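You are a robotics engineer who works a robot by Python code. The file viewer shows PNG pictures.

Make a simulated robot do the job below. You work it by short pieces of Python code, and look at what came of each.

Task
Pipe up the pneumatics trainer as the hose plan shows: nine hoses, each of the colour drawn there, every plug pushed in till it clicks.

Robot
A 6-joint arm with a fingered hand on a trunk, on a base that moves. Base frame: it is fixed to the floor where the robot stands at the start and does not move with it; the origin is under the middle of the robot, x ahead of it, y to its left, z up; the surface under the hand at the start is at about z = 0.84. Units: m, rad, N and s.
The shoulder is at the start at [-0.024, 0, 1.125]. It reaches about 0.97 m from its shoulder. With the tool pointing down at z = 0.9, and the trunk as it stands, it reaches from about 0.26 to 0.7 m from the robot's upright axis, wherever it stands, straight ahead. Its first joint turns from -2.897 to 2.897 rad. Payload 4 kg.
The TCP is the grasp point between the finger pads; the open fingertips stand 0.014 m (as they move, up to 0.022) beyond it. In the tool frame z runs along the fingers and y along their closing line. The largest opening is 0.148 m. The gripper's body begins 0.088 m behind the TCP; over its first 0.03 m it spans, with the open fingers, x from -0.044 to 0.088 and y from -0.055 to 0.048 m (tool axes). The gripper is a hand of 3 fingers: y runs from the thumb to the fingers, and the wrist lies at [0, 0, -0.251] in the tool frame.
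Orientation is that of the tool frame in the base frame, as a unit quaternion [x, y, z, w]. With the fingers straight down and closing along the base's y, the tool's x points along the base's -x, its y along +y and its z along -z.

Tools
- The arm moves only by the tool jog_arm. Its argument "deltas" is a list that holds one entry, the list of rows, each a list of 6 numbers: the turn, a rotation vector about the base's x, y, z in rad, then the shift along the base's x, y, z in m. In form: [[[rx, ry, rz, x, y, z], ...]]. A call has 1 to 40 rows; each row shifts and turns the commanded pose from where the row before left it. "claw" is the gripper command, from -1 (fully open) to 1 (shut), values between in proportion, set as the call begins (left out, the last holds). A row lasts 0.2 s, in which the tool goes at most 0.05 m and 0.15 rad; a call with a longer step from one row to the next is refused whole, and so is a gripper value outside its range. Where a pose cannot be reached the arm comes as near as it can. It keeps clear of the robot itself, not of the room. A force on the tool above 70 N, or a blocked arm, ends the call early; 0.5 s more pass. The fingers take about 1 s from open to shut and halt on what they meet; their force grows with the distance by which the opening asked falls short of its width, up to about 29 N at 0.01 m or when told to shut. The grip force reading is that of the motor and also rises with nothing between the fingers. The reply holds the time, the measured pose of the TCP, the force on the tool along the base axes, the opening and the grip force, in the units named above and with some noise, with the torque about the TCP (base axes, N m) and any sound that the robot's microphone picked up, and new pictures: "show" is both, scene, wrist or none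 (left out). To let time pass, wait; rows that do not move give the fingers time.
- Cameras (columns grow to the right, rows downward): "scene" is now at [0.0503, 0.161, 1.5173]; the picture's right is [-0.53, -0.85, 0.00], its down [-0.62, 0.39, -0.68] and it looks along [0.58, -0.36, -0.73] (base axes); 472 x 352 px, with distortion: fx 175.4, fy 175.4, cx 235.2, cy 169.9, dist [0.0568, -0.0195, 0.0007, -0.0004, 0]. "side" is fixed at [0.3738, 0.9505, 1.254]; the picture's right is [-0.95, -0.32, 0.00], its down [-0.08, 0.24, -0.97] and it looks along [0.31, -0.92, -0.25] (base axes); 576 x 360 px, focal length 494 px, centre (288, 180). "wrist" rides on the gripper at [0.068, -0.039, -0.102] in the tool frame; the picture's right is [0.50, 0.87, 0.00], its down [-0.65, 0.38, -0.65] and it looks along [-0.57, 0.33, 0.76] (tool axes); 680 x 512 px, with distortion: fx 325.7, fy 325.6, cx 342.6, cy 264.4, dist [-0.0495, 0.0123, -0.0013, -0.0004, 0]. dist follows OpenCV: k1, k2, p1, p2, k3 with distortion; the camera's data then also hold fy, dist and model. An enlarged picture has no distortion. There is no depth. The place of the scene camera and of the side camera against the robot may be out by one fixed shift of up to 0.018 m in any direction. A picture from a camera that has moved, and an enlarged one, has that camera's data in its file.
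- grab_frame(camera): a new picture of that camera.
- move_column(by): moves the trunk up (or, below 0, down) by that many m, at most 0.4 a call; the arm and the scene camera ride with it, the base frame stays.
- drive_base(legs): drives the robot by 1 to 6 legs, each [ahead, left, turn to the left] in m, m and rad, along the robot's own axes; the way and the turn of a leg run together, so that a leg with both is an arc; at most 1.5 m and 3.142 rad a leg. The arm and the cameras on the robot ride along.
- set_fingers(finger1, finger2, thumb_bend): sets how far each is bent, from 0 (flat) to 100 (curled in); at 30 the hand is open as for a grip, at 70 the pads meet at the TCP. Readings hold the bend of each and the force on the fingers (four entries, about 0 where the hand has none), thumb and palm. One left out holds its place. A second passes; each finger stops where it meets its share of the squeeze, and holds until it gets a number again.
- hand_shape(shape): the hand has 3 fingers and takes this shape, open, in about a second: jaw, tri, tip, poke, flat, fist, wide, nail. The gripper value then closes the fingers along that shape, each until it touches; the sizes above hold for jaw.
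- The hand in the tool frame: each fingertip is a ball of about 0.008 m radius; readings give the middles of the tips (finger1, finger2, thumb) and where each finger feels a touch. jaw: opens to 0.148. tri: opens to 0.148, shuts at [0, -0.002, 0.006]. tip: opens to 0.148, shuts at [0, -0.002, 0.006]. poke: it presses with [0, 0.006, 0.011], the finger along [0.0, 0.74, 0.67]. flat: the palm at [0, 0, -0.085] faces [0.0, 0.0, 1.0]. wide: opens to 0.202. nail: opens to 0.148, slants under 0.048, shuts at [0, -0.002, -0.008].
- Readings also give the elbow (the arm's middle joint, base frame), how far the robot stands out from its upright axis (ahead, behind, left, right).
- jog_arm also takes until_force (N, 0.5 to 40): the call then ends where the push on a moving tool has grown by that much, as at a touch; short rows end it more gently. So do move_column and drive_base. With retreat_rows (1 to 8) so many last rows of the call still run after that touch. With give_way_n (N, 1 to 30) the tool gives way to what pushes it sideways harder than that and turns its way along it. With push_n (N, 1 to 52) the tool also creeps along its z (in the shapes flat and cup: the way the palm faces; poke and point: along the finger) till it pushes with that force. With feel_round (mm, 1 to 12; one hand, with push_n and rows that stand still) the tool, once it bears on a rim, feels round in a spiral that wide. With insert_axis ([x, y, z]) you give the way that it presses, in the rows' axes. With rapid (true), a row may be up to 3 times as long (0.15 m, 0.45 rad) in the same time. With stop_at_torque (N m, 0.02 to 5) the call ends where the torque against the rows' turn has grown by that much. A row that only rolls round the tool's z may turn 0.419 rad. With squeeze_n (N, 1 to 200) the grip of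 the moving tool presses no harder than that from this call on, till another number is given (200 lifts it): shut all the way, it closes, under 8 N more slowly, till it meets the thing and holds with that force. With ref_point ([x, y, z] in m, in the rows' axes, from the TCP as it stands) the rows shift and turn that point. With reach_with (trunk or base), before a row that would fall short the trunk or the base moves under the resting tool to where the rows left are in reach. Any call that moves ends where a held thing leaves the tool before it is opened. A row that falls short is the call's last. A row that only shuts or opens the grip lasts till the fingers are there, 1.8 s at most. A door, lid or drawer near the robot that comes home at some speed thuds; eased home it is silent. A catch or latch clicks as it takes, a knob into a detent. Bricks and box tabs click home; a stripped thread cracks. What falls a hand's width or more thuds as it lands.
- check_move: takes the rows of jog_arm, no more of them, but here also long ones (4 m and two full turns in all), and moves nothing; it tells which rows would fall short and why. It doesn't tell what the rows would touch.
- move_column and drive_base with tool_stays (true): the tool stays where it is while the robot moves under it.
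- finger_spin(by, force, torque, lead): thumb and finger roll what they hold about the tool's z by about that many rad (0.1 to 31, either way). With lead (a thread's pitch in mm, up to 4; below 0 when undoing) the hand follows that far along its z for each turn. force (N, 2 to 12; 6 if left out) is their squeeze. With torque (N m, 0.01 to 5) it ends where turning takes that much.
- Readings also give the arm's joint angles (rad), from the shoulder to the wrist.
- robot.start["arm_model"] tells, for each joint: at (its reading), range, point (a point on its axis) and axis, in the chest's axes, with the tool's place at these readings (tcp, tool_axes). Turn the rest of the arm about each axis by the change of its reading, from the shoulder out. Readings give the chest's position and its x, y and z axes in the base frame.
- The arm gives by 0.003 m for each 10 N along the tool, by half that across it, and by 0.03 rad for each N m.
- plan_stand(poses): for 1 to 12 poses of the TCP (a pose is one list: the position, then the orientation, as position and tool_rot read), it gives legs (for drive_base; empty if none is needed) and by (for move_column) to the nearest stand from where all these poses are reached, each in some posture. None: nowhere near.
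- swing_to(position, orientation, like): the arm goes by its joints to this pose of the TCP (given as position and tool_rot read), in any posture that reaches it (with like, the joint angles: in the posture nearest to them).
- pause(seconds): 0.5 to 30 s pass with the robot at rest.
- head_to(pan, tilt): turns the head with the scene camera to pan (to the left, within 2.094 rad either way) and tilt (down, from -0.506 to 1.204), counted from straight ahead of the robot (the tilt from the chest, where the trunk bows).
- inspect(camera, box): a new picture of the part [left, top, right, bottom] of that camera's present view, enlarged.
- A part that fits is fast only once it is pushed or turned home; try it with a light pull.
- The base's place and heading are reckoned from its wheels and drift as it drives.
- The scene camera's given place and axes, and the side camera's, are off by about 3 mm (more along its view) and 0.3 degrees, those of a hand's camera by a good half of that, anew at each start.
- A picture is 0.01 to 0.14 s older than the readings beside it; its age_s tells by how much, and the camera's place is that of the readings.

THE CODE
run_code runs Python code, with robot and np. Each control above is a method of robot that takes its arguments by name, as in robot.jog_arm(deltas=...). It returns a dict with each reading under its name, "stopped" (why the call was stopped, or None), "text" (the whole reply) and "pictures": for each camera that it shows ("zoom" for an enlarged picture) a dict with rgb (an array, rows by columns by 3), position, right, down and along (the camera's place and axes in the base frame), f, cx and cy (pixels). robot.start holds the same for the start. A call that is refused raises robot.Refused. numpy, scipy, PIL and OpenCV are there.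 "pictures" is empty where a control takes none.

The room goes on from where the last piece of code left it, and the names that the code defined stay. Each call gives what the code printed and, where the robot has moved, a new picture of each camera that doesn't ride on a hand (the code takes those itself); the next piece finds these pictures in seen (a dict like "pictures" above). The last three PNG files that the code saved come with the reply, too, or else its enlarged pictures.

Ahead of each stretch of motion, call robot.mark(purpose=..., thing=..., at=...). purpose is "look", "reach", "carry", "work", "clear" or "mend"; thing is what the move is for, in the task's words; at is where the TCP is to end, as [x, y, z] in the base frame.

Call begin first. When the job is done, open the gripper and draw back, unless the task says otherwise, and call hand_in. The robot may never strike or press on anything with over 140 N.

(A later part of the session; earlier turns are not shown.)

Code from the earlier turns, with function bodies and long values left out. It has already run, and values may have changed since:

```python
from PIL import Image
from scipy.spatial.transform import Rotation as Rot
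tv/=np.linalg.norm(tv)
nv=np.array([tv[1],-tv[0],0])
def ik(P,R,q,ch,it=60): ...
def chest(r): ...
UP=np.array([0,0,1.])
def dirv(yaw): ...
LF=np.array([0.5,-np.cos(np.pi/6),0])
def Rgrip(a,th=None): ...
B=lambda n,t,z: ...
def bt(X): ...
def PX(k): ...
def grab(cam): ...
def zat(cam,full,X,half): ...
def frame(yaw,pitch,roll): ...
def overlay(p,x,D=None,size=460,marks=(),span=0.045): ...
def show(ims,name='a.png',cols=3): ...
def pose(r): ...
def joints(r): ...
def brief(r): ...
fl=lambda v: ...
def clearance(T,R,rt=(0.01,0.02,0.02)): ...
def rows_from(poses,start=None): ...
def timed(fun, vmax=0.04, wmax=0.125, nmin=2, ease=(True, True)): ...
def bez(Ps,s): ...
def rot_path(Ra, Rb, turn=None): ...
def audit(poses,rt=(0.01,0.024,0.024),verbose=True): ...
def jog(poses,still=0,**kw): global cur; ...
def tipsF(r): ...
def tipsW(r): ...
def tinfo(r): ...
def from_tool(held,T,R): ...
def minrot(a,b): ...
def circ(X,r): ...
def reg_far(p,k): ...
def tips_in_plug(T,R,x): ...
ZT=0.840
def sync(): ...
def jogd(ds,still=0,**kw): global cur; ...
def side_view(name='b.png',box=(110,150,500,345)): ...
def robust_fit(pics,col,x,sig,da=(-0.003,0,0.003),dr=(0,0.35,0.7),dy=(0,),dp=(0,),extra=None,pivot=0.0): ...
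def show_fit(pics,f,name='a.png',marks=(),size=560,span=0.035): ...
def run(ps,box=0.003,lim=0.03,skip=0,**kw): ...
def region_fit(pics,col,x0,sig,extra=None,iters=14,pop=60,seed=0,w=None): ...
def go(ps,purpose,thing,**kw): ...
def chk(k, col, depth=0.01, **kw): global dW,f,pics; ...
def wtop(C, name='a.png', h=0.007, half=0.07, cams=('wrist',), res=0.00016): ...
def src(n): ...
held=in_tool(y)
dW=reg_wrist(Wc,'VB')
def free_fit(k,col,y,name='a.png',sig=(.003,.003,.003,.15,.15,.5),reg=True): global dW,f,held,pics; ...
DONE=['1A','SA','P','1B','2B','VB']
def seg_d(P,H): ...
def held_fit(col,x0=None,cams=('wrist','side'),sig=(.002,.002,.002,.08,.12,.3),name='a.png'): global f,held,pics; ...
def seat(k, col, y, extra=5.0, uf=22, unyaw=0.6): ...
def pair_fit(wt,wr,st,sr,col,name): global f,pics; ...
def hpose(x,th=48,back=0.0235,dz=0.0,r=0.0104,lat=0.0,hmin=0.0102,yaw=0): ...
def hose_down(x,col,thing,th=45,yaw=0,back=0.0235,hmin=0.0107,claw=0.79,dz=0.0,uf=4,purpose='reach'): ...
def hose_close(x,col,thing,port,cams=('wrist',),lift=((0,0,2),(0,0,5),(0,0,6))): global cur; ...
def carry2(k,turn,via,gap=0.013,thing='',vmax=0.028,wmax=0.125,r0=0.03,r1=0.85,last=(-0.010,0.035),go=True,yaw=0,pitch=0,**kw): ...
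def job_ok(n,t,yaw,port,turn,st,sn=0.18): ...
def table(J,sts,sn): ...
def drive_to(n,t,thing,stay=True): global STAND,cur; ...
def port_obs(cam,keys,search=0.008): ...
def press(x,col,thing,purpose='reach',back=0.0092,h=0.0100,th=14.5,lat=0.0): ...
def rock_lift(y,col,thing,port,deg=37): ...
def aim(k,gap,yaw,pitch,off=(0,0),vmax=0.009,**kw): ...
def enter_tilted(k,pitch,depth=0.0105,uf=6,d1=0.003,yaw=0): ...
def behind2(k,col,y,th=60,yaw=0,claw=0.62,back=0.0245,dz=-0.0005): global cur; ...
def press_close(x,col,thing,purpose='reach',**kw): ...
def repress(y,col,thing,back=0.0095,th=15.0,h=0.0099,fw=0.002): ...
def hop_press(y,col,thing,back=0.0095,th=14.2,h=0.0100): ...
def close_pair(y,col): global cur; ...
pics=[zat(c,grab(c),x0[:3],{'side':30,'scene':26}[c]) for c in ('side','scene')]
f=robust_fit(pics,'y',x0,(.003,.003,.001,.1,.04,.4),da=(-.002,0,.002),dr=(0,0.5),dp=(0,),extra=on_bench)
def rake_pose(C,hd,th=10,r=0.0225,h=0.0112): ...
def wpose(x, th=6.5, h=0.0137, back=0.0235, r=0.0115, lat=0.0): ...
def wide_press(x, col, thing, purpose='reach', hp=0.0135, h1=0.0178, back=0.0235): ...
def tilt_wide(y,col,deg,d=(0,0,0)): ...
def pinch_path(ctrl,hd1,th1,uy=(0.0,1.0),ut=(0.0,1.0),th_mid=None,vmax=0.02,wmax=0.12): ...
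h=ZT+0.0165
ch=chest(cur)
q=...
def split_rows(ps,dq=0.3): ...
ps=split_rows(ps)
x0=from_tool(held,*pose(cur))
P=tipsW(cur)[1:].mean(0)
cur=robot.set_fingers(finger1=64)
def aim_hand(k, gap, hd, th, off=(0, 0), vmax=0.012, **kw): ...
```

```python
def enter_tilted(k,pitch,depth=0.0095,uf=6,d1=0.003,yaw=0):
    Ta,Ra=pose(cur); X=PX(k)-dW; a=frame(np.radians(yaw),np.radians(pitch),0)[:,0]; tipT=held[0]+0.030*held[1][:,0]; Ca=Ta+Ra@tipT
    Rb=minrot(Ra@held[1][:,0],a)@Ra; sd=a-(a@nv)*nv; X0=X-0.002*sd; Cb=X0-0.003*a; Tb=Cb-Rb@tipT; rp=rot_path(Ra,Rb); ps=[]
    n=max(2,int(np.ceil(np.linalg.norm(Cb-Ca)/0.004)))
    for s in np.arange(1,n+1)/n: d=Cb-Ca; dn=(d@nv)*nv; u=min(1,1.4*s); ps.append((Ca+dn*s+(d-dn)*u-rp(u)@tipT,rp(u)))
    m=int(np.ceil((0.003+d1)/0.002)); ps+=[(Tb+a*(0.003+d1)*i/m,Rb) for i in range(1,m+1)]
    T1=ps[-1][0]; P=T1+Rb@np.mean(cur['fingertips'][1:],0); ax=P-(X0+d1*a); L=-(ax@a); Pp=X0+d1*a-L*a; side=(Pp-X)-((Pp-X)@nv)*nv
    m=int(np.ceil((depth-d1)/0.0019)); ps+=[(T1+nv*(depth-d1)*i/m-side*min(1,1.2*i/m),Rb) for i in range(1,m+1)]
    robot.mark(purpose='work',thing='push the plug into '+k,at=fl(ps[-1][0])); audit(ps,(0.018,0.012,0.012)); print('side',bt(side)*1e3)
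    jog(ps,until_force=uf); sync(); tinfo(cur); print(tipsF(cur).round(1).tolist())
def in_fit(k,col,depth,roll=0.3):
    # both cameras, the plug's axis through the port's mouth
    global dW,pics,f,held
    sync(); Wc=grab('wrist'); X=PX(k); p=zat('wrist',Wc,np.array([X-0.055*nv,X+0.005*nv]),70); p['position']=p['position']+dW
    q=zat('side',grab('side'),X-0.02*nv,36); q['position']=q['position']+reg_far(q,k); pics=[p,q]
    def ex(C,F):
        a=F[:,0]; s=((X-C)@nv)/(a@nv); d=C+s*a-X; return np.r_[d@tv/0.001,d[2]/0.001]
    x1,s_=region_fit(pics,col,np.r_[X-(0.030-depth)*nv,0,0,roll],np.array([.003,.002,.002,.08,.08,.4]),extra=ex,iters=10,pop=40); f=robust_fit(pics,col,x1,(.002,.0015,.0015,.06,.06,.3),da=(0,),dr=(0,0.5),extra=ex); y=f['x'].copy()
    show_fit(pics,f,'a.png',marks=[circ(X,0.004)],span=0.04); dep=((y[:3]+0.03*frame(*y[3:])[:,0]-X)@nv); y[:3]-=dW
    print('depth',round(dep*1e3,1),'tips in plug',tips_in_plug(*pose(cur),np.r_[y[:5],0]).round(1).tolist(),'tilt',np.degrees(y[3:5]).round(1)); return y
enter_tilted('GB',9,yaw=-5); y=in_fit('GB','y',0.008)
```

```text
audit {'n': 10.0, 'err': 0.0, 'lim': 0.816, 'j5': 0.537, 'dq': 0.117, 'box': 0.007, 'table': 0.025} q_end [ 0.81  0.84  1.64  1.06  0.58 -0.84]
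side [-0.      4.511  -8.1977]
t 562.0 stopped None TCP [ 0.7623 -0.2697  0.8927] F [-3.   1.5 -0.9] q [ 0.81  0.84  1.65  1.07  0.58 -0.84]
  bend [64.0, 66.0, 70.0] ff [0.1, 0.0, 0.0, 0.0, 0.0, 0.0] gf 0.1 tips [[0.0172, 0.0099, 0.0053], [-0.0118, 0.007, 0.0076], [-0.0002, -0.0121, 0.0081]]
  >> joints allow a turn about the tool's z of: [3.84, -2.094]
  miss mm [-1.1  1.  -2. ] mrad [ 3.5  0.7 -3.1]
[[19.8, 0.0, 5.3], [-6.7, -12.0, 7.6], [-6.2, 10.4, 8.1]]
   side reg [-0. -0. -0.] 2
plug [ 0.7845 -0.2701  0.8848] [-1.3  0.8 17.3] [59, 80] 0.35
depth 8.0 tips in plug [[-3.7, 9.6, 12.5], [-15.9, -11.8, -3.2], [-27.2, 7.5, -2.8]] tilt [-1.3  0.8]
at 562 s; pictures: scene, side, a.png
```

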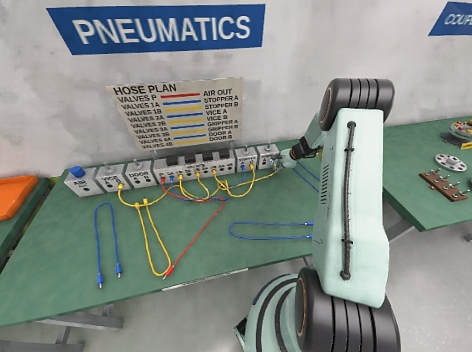

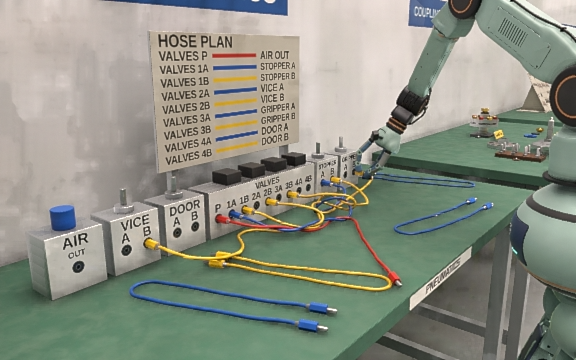

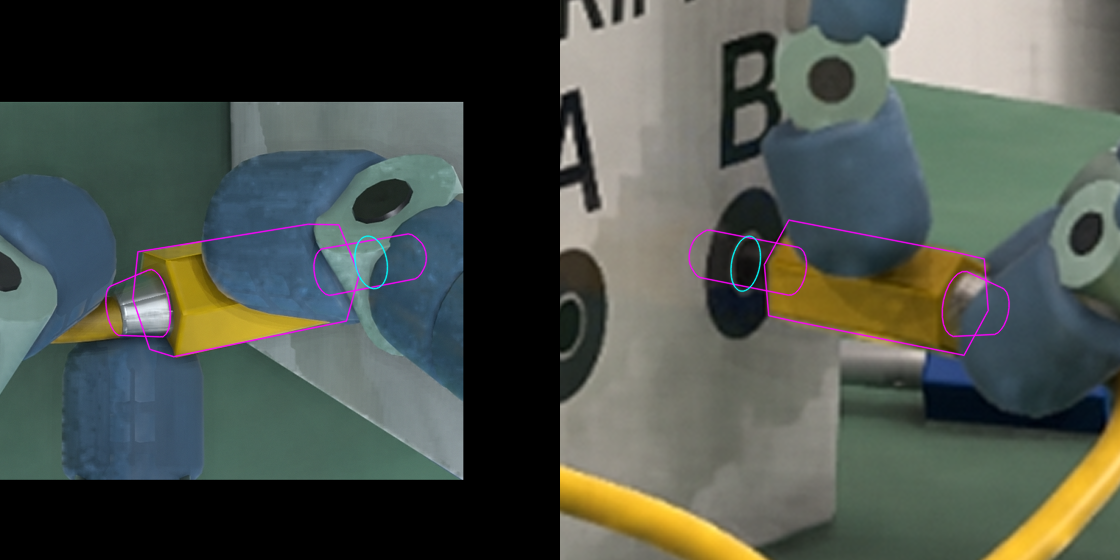

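```python
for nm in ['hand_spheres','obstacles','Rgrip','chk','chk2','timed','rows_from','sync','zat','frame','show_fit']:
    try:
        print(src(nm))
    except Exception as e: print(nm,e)
brief(cur)
y=in_fit('GB','yellow',0.008)
```

```text
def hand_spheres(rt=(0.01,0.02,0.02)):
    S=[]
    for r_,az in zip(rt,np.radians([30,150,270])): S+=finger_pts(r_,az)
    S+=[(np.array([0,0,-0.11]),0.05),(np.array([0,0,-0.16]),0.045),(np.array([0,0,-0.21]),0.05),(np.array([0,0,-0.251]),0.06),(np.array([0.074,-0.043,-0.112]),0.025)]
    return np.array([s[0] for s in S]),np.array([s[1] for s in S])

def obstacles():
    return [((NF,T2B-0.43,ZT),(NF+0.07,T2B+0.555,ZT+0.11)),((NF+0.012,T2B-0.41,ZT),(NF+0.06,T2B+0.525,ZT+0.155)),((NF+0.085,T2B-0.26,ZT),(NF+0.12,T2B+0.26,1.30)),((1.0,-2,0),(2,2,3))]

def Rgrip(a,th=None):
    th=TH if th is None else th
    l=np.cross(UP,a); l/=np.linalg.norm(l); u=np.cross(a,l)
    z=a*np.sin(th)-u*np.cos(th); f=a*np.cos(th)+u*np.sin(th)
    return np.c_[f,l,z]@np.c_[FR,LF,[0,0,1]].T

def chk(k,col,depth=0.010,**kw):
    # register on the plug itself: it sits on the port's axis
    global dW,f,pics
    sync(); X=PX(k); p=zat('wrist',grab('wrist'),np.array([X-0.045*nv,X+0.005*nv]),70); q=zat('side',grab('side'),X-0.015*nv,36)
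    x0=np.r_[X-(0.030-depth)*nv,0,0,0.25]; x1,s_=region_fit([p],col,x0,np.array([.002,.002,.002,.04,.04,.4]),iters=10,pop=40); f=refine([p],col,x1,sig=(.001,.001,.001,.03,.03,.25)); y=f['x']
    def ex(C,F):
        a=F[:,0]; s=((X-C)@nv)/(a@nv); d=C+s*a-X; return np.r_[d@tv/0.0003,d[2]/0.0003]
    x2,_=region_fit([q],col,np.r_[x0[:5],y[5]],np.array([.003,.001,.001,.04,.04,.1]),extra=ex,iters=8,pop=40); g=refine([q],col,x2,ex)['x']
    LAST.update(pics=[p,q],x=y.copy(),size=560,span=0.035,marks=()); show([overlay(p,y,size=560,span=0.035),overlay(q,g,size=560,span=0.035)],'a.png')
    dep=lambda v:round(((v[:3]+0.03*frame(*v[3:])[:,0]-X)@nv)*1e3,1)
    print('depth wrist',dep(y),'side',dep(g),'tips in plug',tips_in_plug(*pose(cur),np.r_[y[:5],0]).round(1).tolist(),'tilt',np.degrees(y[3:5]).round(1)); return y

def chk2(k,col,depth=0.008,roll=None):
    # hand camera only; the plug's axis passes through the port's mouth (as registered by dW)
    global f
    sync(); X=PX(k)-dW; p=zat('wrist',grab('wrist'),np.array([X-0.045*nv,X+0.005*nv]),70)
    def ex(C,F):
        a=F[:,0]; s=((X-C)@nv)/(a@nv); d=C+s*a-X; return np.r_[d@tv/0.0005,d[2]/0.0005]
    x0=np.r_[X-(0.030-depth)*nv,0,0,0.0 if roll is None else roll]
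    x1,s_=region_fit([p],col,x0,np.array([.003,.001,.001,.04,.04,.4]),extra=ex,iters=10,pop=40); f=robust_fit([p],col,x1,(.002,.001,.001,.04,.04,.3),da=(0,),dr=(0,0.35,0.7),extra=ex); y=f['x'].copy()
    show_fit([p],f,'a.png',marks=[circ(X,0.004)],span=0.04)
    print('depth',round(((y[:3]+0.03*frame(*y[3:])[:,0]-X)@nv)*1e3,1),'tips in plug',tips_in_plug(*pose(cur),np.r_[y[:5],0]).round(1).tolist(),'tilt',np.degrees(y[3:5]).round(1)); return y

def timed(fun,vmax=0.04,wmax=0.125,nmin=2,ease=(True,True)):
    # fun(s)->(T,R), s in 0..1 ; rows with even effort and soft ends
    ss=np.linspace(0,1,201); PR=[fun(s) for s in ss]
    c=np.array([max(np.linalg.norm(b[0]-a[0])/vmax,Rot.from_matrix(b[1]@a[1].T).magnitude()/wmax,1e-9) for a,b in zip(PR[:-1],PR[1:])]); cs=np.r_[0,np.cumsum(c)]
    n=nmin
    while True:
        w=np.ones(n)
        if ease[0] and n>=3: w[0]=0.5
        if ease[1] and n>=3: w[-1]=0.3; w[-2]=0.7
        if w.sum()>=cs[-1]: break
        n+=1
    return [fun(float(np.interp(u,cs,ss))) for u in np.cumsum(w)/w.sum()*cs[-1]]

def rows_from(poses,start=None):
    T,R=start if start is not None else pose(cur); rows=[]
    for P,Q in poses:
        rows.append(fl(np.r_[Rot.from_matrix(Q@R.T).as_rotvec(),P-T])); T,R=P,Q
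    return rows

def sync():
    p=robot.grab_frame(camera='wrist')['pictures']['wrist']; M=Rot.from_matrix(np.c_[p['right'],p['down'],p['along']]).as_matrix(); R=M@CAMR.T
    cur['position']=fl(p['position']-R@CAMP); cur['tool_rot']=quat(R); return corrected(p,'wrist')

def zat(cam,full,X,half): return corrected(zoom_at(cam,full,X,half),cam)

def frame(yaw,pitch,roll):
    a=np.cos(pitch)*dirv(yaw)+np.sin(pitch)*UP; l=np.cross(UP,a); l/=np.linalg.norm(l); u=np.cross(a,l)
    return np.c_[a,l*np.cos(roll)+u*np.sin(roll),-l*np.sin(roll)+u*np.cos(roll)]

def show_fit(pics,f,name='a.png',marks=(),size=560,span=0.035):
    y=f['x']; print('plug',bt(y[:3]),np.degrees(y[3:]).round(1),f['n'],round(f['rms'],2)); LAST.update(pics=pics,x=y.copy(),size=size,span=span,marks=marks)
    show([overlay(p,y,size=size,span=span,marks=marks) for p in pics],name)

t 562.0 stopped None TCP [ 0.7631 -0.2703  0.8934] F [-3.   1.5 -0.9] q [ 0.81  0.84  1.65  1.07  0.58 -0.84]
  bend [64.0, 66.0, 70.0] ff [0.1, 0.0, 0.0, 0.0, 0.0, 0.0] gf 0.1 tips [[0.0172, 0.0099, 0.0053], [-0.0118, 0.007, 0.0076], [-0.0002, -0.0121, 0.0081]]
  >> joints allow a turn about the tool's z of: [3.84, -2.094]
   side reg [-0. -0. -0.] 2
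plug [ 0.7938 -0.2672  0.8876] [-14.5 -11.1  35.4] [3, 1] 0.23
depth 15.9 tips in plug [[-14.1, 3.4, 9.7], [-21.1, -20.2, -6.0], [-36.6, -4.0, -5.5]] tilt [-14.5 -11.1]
at 562 s; pictures: a.png
```

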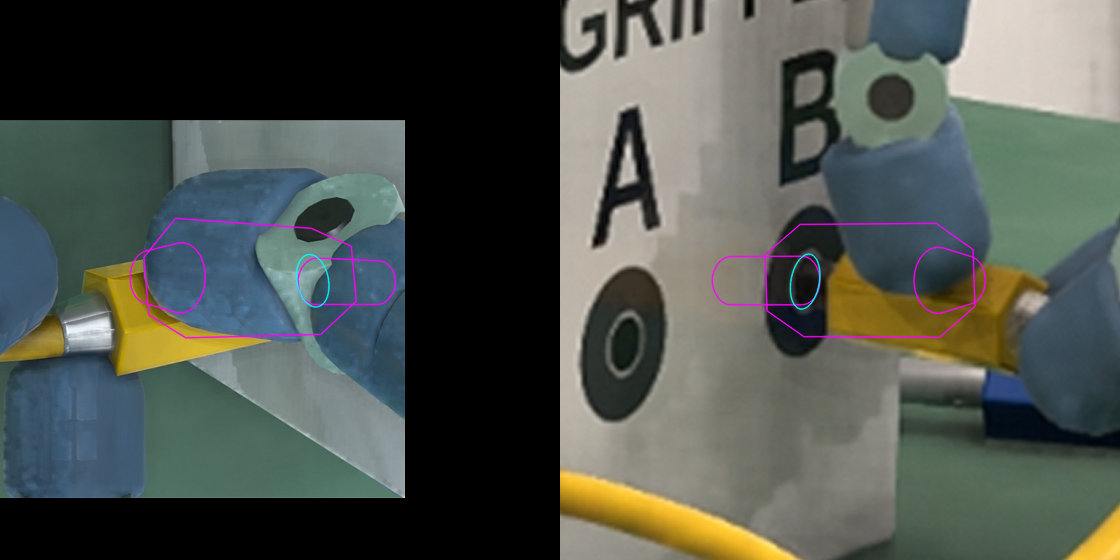

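```python
y=np.array([0.6377,-0.5293,0.8863,-0.0231,0.0144,0.3017]); y0=y.copy(); yy=y.copy(); yy[:3]+=dW
show([overlay(p,yy,size=640,span=0.04,marks=[circ(PX('GB'),0.004)]) for p in pics],'a.png')
print(bt(y[:3]),bt(dW),bt(PX('GB')),tips_in_plug(*pose(cur),np.r_[y[:5],0]).round(1))
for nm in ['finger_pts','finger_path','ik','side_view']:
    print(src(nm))
```

```text
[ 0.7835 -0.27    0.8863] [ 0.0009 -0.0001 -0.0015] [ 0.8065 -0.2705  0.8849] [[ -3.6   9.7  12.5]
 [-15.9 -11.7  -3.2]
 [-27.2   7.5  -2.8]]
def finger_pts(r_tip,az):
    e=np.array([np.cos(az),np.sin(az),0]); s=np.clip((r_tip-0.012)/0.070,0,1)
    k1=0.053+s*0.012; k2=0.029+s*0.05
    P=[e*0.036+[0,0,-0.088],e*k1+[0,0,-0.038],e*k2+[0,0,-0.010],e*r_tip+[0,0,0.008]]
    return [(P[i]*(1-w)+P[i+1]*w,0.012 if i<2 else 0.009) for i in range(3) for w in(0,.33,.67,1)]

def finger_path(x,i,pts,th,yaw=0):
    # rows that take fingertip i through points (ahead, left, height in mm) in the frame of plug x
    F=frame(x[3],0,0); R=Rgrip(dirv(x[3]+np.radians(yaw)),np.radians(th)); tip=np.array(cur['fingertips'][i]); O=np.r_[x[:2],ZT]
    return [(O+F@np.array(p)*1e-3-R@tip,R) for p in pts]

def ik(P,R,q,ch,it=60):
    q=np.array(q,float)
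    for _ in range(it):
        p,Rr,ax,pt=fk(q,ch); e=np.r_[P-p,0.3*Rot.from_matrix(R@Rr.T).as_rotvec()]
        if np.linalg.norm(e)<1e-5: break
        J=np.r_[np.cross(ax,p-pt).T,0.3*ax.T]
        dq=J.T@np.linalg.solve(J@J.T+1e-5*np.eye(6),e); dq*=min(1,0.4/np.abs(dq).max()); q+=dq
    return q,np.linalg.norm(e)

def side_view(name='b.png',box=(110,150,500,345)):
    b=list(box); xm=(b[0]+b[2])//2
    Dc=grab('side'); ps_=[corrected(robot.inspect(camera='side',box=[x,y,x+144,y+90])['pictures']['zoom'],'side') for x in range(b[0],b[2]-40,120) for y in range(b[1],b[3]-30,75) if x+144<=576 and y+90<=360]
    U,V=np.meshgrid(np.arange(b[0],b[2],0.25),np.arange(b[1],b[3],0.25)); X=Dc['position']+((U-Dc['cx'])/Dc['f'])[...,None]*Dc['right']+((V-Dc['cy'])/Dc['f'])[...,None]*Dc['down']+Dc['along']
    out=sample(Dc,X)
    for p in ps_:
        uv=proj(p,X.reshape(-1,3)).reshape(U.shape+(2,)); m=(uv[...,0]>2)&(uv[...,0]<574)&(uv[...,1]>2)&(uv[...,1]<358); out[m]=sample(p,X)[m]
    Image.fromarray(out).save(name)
at 562 s; pictures: a.png
```

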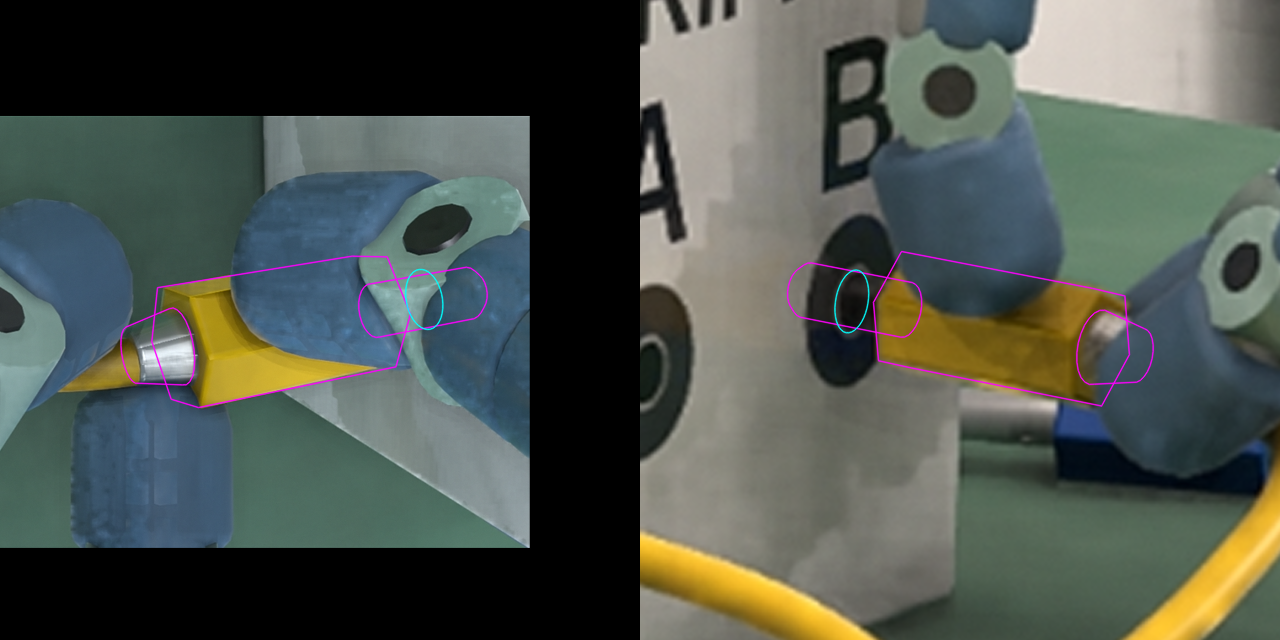

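```python
Ta,Ra=pose(cur); P0=tipsW(cur)[1:].mean(0); F=frame(y[3],0,0)
P1=y[:3]+F@np.array([-0.0215,-0.001,-0.001])
print(bt(P0),bt(P1))
for hd,th in((8,50),(10,46),(12,44),(5,44),(0,44),(15,50)):
    ps=split_rows(pinch_path([P1],hd,th,wmax=0.08),0.25); print(hd,th,len(ps),end=' '); audit(ps,rt=(0.02,0.014,0.012)); print('   home clearance',clearance(ps[-1][0]+0.012*nv,ps[-1][1],(0.02,0.014,0.012)), tips_in_plug(*ps[-1],np.r_[y[:5],0]).round(1).tolist())
```

```text
[ 0.7619 -0.2716  0.8833] [ 0.762  -0.2705  0.8853]
8 50 9 audit {'n': 9.0, 'err': 0.0, 'lim': 0.516, 'j5': 0.521, 'dq': 0.183, 'box': 0.009, 'table': 0.034} q_end [ 0.8   0.83  1.98  2.35  0.68 -1.78]
   home clearance (np.float64(0.006590398039638465), np.float64(0.035798461110704505)) [[-6.9, 2.2, 20.8], [-20.0, -12.1, -1.0], [-23.0, 10.1, -1.0]]
10 46 8 audit {'n': 8.0, 'err': 0.0, 'lim': 0.621, 'j5': 0.511, 'dq': 0.184, 'box': 0.008, 'table': 0.034} q_end [ 0.8   0.81  1.94  2.21  0.59 -1.67]
   home clearance (np.float64(0.005051196567266058), np.float64(0.03581538013377139)) [[-5.5, 3.0, 19.7], [-19.7, -12.0, -1.0], [-23.3, 10.0, -1.0]]
12 44 7 audit {'n': 7.0, 'err': 0.0, 'lim': 0.649, 'j5': 0.507, 'dq': 0.194, 'box': 0.008, 'table': 0.034} q_end [ 0.8   0.81  1.92  2.09  0.56 -1.59]
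   home clearance (np.float64(0.003758110313700335), np.float64(0.03582473063368541)) [[-5.0, 3.8, 19.1], [-19.3, -12.0, -1.0], [-23.7, 10.0, -1.0]]
5 44 8 audit {'n': 8.0, 'err': 0.0, 'lim': 0.534, 'j5': 0.471, 'dq': 0.21, 'box': 0.008, 'table': 0.034} q_end [ 0.76  0.79  1.96  2.33  0.52 -1.68]
   home clearance (np.float64(0.003351624208554737), np.float64(0.03582473063368541)) [[-4.5, 1.7, 19.1], [-20.6, -12.1, -1.0], [-22.4, 10.1, -1.0]]
0 44 9 audit {'n': 9.0, 'err': 0.0, 'lim': 0.359, 'j5': 0.446, 'dq': 0.213, 'box': 0.008, 'table': 0.034} q_end [ 0.73  0.78  1.98  2.5   0.5  -1.76]
   home clearance (np.float64(0.0032170759615527504), np.float64(0.03582473063368541)) [[-4.4, 0.2, 19.1], [-21.6, -12.2, -1.0], [-21.4, 10.2, -1.0]]
15 50 8 audit {'n': 8.0, 'err': 0.0, 'lim': 0.635, 'j5': 0.54, 'dq': 0.188, 'box': 0.009, 'table': 0.034} q_end [ 0.84  0.84  1.93  2.13  0.71 -1.7 ]
   home clearance (np.float64(0.007102102327778423), np.float64(0.035798461110704505)) [[-7.4, 4.0, 20.8], [-18.7, -11.8, -1.0], [-24.3, 9.8, -1.0]]
at 562 s; pictures: none, as the robot has not moved
```

```python
ps=split_rows(pinch_path([P1+0.0005*nv],8,50,wmax=0.08),0.2)
go(ps,'work','yellow plug in GRIPPER B: line the hand up behind it',until_force=7); tinfo(cur)
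y=in_fit('GB','yellow',0.008)
```

```text
t 564.2 stopped None TCP [ 0.76   -0.2701  0.8957] F [-4.2  1.7 -1.2] q [ 0.8   0.82  1.98  2.34  0.67 -1.78]
  bend [64.0, 67.0, 70.0] ff [0.0, 0.0, 0.1, 0.0, 0.0, 0.0] gf 0.0 tips [[0.0172, 0.0099, 0.0053], [-0.0115, 0.0063, 0.008], [0.0, -0.0112, 0.0065]]
  >> joints allow a turn about the tool's z of: [4.712, -1.222]
  miss mm [-0.5 -0.1  0.4] mrad [-3.1  4.9 -0.3]
   side reg [-0.  0. -0.] 2
plug [ 0.7855 -0.2728  0.8944] [  8.2 -23.1   5. ] [14, 15] 0.46
depth 6.4 tips in plug [[-7.5, 5.5, 11.9], [-22.8, -5.7, -10.1], [-23.1, 15.2, -8.2]] tilt [  8.2 -23.1]
at 564 s; pictures: scene, side, a.png
```

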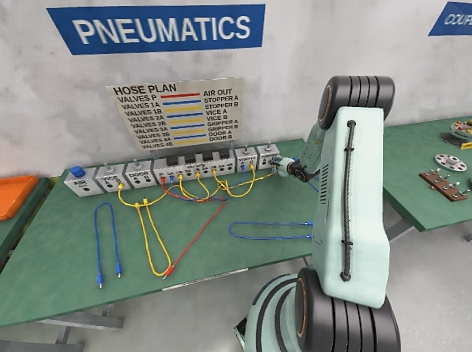

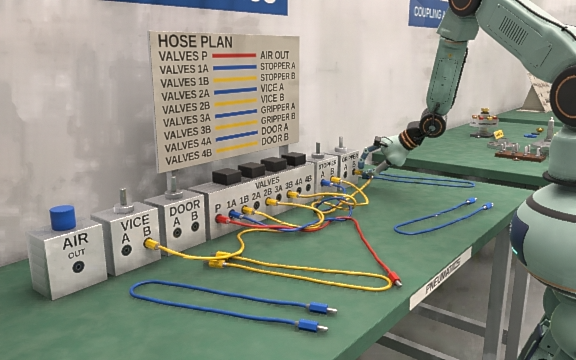

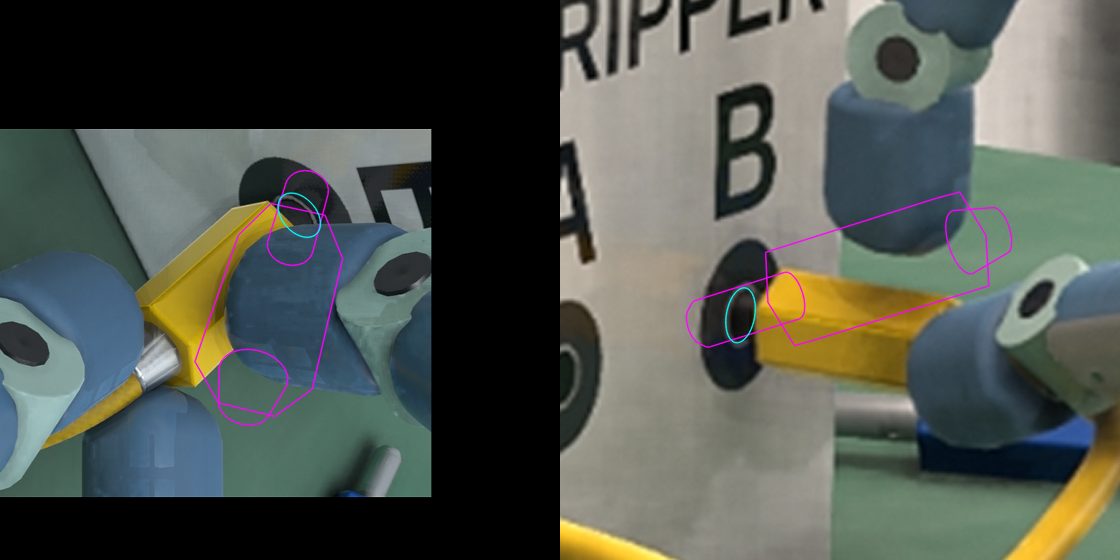

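```python
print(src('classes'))
y=in_fit('GB','y',0.008)
```

```text
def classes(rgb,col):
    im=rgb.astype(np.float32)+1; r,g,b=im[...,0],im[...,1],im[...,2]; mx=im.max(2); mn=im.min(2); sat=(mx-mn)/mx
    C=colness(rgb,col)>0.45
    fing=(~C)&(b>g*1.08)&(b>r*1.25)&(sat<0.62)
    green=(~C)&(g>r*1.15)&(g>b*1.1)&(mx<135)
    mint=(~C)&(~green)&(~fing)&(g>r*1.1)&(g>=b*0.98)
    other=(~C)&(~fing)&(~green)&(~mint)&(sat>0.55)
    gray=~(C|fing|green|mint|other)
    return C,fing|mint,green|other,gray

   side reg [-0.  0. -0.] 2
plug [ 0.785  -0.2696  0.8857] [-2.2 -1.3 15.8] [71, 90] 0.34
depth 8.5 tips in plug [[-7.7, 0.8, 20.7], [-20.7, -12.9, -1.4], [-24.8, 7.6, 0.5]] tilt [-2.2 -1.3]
at 564 s; pictures: a.png
```

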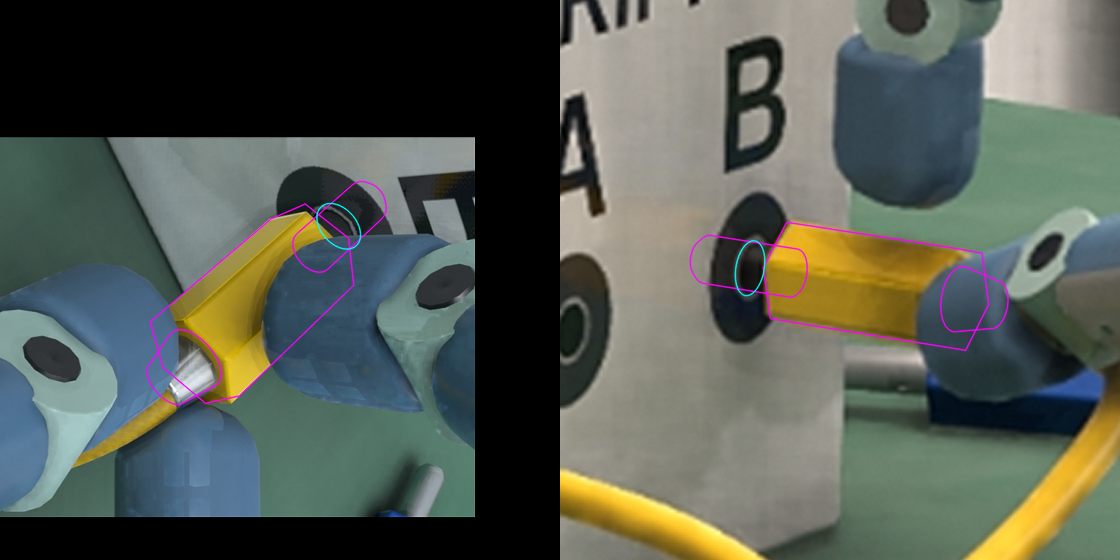

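```python
y=seat('GB','y',y,extra=8,uf=28,unyaw=0.0)
```

```text
push 16.6 side 1.6 up 0.9 turn -0.0
audit {'n': 9.0, 'err': 0.0, 'lim': 0.516, 'j5': 0.643, 'dq': 0.007, 'box': 0.007, 'table': 0.033} q_end [ 0.78  0.83  1.93  2.33  0.64 -1.74]
t 566.3 stopped None TCP [ 0.7681 -0.2707  0.8959] F [-19.1  -1.   -1.6] q [ 0.78  0.83  1.95  2.33  0.64 -1.75]
  bend [64.0, 68.0, 69.0] ff [0.0, 9.0, 0.0, 0.1, 4.6, 0.1] gf 6.9 tips [[0.0172, 0.0099, 0.0053], [-0.0118, 0.0031, 0.0073], [0.0, -0.01, 0.0071]]
  >> touch: [-, [-0.0083, 0.0035, 0.0118], [0.002, -0.0067, 0.011]]
  >> joints allow a turn about the tool's z of: [4.712, -1.222]
  miss mm [-8.1 -1.6 -1.1] mrad [0.4 7.9 0.1]
  touch f2 [-5.4 -7.2 11.8] h 44.1
  touch th [-1.6  6.8 11. ] h 47.5
[[19.8, 0.0, 5.3], [-8.7, -8.6, 7.3], [-5.0, 8.7, 7.1]]
depth wrist 13.4 side 12.7 tips in plug [[-4.3, 3.3, 24.6], [-20.0, -7.6, 1.7], [-20.2, 9.7, 4.6]] tilt [-0.2  1.8]
NO SNAP
at 566 s; pictures: scene, side, a.png
```

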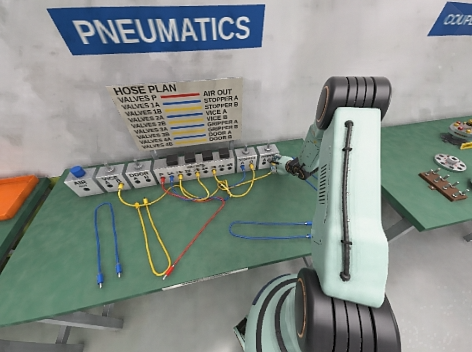

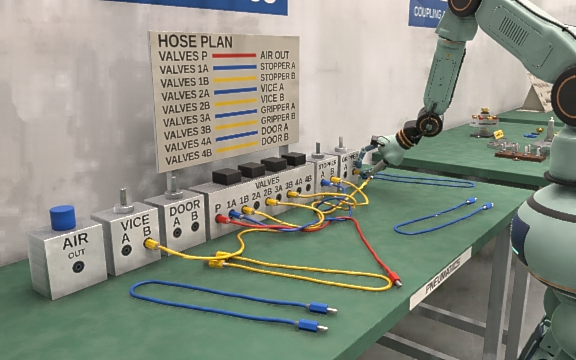

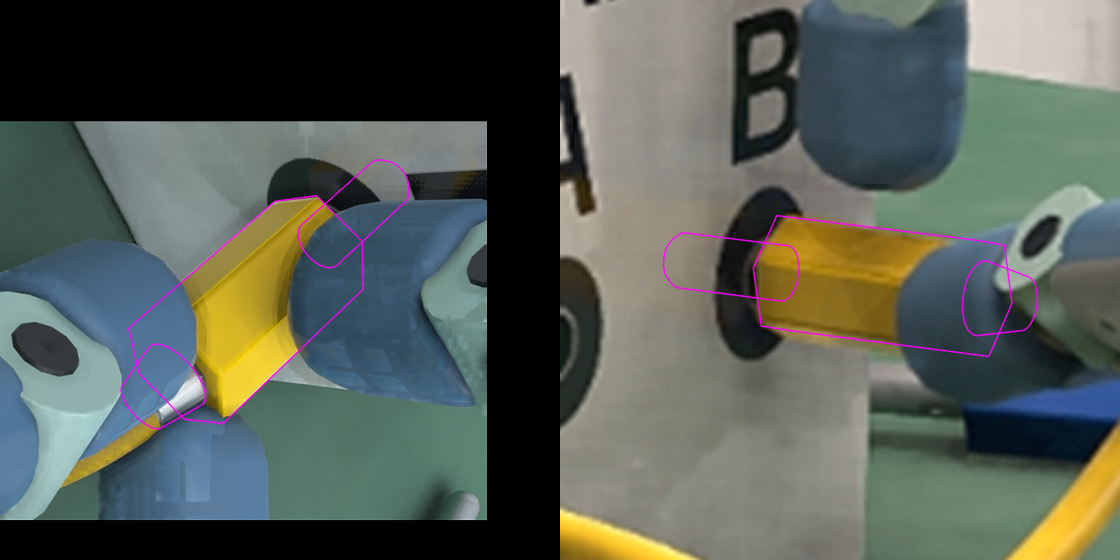

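```python
robot.mark(purpose='work',thing='push the plug home in GB',at=fl(pose(cur)[0]+0.004*nv))
jogd([(2,0,-0.6),(2,0,-0.6),(2,0,-0.3),(1.5,0,0)],until_force=13)
print('snap' in cur['text']); y=chk('GB','y',depth=0.015)
```

```text
t 567.6 stopped None TCP [ 0.7742 -0.2713  0.8967] F [-25.1  -1.    1.6] q [ 0.78  0.84  1.93  2.32  0.63 -1.73]
  bend [64.0, 67.0, 69.0] ff [0.0, 8.7, 0.0, 0.1, 10.1, 0.1] gf 9.8 tips [[0.0172, 0.0099, 0.0053], [-0.013, 0.0017, 0.0069], [-0.0005, -0.0113, 0.0072]]
  >> touch: [-, [-0.0098, 0.0018, 0.0107], [0.0005, -0.0091, 0.0094]]
  >> joints allow a turn about the tool's z of: [4.712, -1.222]
  >> heard: snap
  touch f2 [-7.6 -6.5 10.7] h 44.0
  touch th [-4.1  8.1  9.4] h 47.4
  moved [ 4.4  1.  -0.8]
True
depth wrist 16.1 side 18.3 tips in plug [[-2.5, 0.6, 21.0], [-19.8, -10.0, -2.9], [-19.2, 7.8, 0.2]] tilt [-0.1  2.9]
at 568 s; pictures: scene, side, a.png
```

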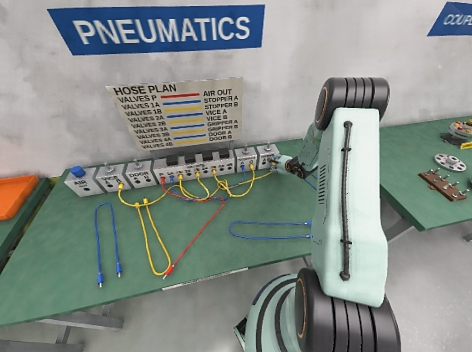

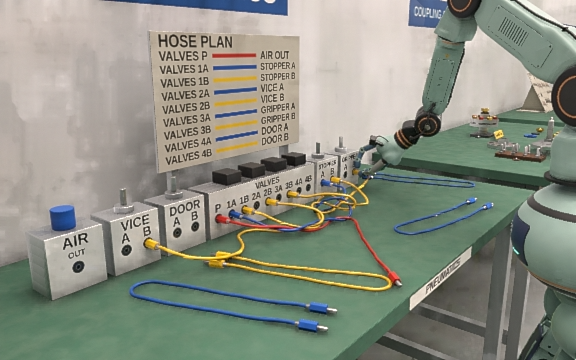

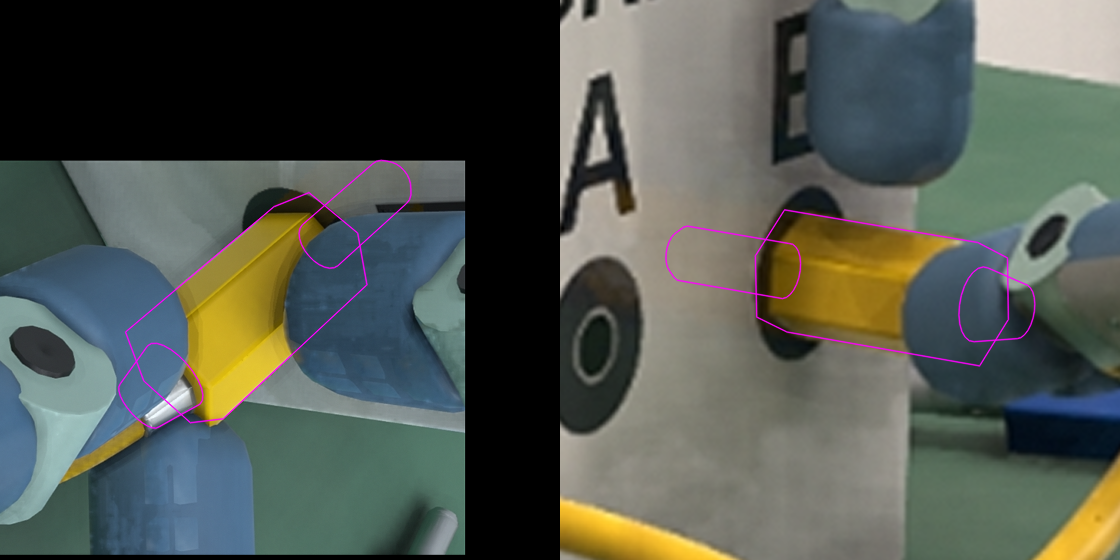

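```python
DONE.append('GB'); print(DONE)
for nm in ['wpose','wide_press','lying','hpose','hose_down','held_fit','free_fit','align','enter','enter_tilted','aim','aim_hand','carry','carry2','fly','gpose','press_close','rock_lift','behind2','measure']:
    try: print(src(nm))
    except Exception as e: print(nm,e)
```

```text
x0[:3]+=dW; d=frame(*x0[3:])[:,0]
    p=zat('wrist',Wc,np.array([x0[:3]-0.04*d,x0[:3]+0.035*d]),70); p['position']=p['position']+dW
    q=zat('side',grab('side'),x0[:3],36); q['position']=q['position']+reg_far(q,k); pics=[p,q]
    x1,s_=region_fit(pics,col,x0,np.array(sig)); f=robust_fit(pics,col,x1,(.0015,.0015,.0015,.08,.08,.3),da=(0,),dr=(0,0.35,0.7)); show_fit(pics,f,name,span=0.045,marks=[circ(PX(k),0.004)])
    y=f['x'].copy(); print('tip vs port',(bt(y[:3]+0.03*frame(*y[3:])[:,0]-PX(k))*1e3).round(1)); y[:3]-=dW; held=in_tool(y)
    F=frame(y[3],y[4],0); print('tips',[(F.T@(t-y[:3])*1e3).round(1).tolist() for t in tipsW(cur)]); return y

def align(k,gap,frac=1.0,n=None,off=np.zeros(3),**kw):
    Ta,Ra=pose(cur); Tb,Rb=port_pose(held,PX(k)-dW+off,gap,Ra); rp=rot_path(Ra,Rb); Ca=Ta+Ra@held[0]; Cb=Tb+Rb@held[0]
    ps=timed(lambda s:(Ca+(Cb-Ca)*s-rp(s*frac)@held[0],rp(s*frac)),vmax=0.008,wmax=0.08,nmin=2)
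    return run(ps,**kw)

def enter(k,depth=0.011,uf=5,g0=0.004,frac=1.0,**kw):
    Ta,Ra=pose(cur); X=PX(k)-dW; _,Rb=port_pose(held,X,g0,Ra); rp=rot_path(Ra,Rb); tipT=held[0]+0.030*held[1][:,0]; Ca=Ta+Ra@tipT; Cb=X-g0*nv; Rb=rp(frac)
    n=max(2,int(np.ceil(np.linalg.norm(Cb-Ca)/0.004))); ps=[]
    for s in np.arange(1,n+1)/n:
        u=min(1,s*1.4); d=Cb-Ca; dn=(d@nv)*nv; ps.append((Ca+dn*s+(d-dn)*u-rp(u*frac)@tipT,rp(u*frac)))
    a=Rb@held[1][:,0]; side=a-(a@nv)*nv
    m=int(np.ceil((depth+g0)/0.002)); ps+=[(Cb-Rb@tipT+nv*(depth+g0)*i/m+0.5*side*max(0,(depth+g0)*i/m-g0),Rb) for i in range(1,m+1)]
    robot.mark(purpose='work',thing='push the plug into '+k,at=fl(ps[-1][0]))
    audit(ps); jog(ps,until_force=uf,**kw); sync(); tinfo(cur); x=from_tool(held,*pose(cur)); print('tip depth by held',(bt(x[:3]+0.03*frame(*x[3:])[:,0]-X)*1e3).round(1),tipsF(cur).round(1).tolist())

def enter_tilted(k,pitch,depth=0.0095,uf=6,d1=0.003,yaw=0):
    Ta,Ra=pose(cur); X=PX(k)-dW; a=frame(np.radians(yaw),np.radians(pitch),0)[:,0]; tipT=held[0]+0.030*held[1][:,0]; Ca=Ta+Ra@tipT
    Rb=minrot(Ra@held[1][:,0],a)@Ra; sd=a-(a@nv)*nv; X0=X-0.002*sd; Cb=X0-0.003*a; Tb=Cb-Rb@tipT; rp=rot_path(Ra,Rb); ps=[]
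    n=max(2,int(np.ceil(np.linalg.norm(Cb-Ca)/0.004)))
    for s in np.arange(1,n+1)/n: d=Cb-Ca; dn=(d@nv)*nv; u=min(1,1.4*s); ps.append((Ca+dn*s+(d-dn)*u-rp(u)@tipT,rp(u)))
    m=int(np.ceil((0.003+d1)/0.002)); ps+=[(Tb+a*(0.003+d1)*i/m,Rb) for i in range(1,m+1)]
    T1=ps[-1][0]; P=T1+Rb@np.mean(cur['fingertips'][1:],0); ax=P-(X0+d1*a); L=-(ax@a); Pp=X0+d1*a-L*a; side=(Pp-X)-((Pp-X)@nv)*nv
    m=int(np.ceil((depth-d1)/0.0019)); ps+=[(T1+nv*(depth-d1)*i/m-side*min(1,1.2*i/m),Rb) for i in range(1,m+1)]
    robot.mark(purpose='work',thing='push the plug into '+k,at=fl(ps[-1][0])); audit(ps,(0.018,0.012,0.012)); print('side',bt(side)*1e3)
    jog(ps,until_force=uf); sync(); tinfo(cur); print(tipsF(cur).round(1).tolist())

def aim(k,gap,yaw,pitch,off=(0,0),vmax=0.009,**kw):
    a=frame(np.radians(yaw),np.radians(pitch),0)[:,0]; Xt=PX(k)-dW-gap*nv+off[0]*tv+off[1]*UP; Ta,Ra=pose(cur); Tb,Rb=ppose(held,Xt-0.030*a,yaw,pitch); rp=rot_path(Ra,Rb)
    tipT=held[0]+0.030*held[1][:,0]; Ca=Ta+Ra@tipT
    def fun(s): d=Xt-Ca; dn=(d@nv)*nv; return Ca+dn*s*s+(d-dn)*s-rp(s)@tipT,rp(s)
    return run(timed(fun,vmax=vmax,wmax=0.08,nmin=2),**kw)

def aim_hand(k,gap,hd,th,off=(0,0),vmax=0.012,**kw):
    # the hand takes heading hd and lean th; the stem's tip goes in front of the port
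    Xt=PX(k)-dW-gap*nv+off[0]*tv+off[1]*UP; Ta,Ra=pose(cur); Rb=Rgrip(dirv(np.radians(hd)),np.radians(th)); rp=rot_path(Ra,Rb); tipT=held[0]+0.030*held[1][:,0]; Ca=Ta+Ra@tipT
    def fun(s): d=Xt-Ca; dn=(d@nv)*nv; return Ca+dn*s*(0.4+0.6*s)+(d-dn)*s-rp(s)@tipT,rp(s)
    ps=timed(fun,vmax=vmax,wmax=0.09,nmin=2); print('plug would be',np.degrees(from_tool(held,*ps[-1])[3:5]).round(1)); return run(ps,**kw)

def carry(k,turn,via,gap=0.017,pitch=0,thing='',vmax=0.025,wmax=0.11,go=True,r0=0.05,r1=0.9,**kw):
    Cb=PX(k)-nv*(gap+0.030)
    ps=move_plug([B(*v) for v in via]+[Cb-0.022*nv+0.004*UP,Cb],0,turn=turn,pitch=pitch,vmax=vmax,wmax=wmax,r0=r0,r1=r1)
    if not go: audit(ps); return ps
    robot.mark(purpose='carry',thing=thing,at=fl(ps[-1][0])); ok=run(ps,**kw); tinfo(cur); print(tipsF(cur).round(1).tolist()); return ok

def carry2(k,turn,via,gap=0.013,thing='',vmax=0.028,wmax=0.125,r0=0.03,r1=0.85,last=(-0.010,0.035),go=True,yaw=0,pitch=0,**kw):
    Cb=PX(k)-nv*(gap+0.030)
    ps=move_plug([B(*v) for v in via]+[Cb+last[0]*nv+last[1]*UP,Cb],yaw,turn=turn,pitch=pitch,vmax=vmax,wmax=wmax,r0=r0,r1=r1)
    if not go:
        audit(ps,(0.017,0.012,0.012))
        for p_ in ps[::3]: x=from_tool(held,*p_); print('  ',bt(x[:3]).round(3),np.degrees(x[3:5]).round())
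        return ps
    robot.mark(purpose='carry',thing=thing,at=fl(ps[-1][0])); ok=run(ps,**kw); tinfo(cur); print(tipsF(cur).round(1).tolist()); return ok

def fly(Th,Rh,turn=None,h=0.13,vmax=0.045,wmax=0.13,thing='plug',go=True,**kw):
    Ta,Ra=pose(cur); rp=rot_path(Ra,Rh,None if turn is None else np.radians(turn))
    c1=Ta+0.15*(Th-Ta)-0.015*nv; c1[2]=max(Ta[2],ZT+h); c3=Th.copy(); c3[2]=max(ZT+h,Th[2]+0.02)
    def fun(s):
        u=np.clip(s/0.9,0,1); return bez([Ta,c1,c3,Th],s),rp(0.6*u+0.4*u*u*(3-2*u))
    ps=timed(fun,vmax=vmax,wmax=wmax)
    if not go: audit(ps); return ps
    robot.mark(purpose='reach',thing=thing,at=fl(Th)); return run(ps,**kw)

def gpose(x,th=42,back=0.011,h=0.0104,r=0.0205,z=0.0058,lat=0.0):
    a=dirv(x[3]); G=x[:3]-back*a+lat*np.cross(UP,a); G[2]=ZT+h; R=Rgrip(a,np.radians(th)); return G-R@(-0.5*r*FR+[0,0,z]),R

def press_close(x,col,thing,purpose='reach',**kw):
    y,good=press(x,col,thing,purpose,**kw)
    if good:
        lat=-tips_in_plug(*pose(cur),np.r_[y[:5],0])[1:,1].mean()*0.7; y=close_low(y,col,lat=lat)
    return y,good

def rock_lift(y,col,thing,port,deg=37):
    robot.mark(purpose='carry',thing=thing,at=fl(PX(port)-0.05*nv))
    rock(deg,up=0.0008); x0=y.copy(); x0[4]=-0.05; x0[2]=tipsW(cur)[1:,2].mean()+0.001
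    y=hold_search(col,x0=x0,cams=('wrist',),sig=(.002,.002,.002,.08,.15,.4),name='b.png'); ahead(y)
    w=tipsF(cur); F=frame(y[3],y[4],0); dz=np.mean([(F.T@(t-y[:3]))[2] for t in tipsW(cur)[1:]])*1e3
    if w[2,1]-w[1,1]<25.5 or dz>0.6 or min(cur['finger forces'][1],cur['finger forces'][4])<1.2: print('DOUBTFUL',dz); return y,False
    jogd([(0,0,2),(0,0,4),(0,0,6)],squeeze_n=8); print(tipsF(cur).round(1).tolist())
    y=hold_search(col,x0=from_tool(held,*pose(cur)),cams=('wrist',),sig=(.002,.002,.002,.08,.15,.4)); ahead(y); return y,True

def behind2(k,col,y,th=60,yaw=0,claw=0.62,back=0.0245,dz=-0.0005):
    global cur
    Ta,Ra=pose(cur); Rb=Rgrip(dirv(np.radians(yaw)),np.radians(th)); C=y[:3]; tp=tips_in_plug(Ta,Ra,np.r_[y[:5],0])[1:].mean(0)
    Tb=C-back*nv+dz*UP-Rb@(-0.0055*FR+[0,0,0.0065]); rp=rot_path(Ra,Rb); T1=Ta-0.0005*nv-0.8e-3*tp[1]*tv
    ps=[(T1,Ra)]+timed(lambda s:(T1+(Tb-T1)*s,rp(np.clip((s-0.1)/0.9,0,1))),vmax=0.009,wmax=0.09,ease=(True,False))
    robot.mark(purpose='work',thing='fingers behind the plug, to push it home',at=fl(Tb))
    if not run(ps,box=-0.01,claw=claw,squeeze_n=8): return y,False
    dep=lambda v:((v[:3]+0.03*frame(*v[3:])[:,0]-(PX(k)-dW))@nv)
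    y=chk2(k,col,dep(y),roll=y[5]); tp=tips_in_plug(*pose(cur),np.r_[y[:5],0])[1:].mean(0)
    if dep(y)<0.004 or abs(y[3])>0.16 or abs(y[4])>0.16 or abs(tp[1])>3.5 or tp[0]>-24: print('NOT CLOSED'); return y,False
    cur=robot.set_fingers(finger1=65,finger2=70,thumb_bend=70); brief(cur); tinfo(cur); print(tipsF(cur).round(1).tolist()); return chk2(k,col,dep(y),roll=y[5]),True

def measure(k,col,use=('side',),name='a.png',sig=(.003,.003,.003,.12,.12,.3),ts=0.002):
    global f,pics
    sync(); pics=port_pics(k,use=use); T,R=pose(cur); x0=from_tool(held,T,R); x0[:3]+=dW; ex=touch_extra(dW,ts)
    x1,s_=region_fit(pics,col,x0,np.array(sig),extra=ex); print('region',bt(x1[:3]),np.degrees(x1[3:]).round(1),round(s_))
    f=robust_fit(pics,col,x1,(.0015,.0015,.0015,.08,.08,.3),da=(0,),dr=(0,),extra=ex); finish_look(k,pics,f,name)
at 568 s; pictures: none, as the robot has not moved
```

```python
Wc=sync(); Image.fromarray(Wc['rgb']).save('a.png'); side_view('b.png'); wtop(B(0.80,-0.39,ZT),'c.png',half=0.09,cams=('wrist',),res=0.00025)
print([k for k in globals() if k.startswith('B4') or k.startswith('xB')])
```

```text
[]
at 568 s; pictures: a.png, b.png, c.png
```

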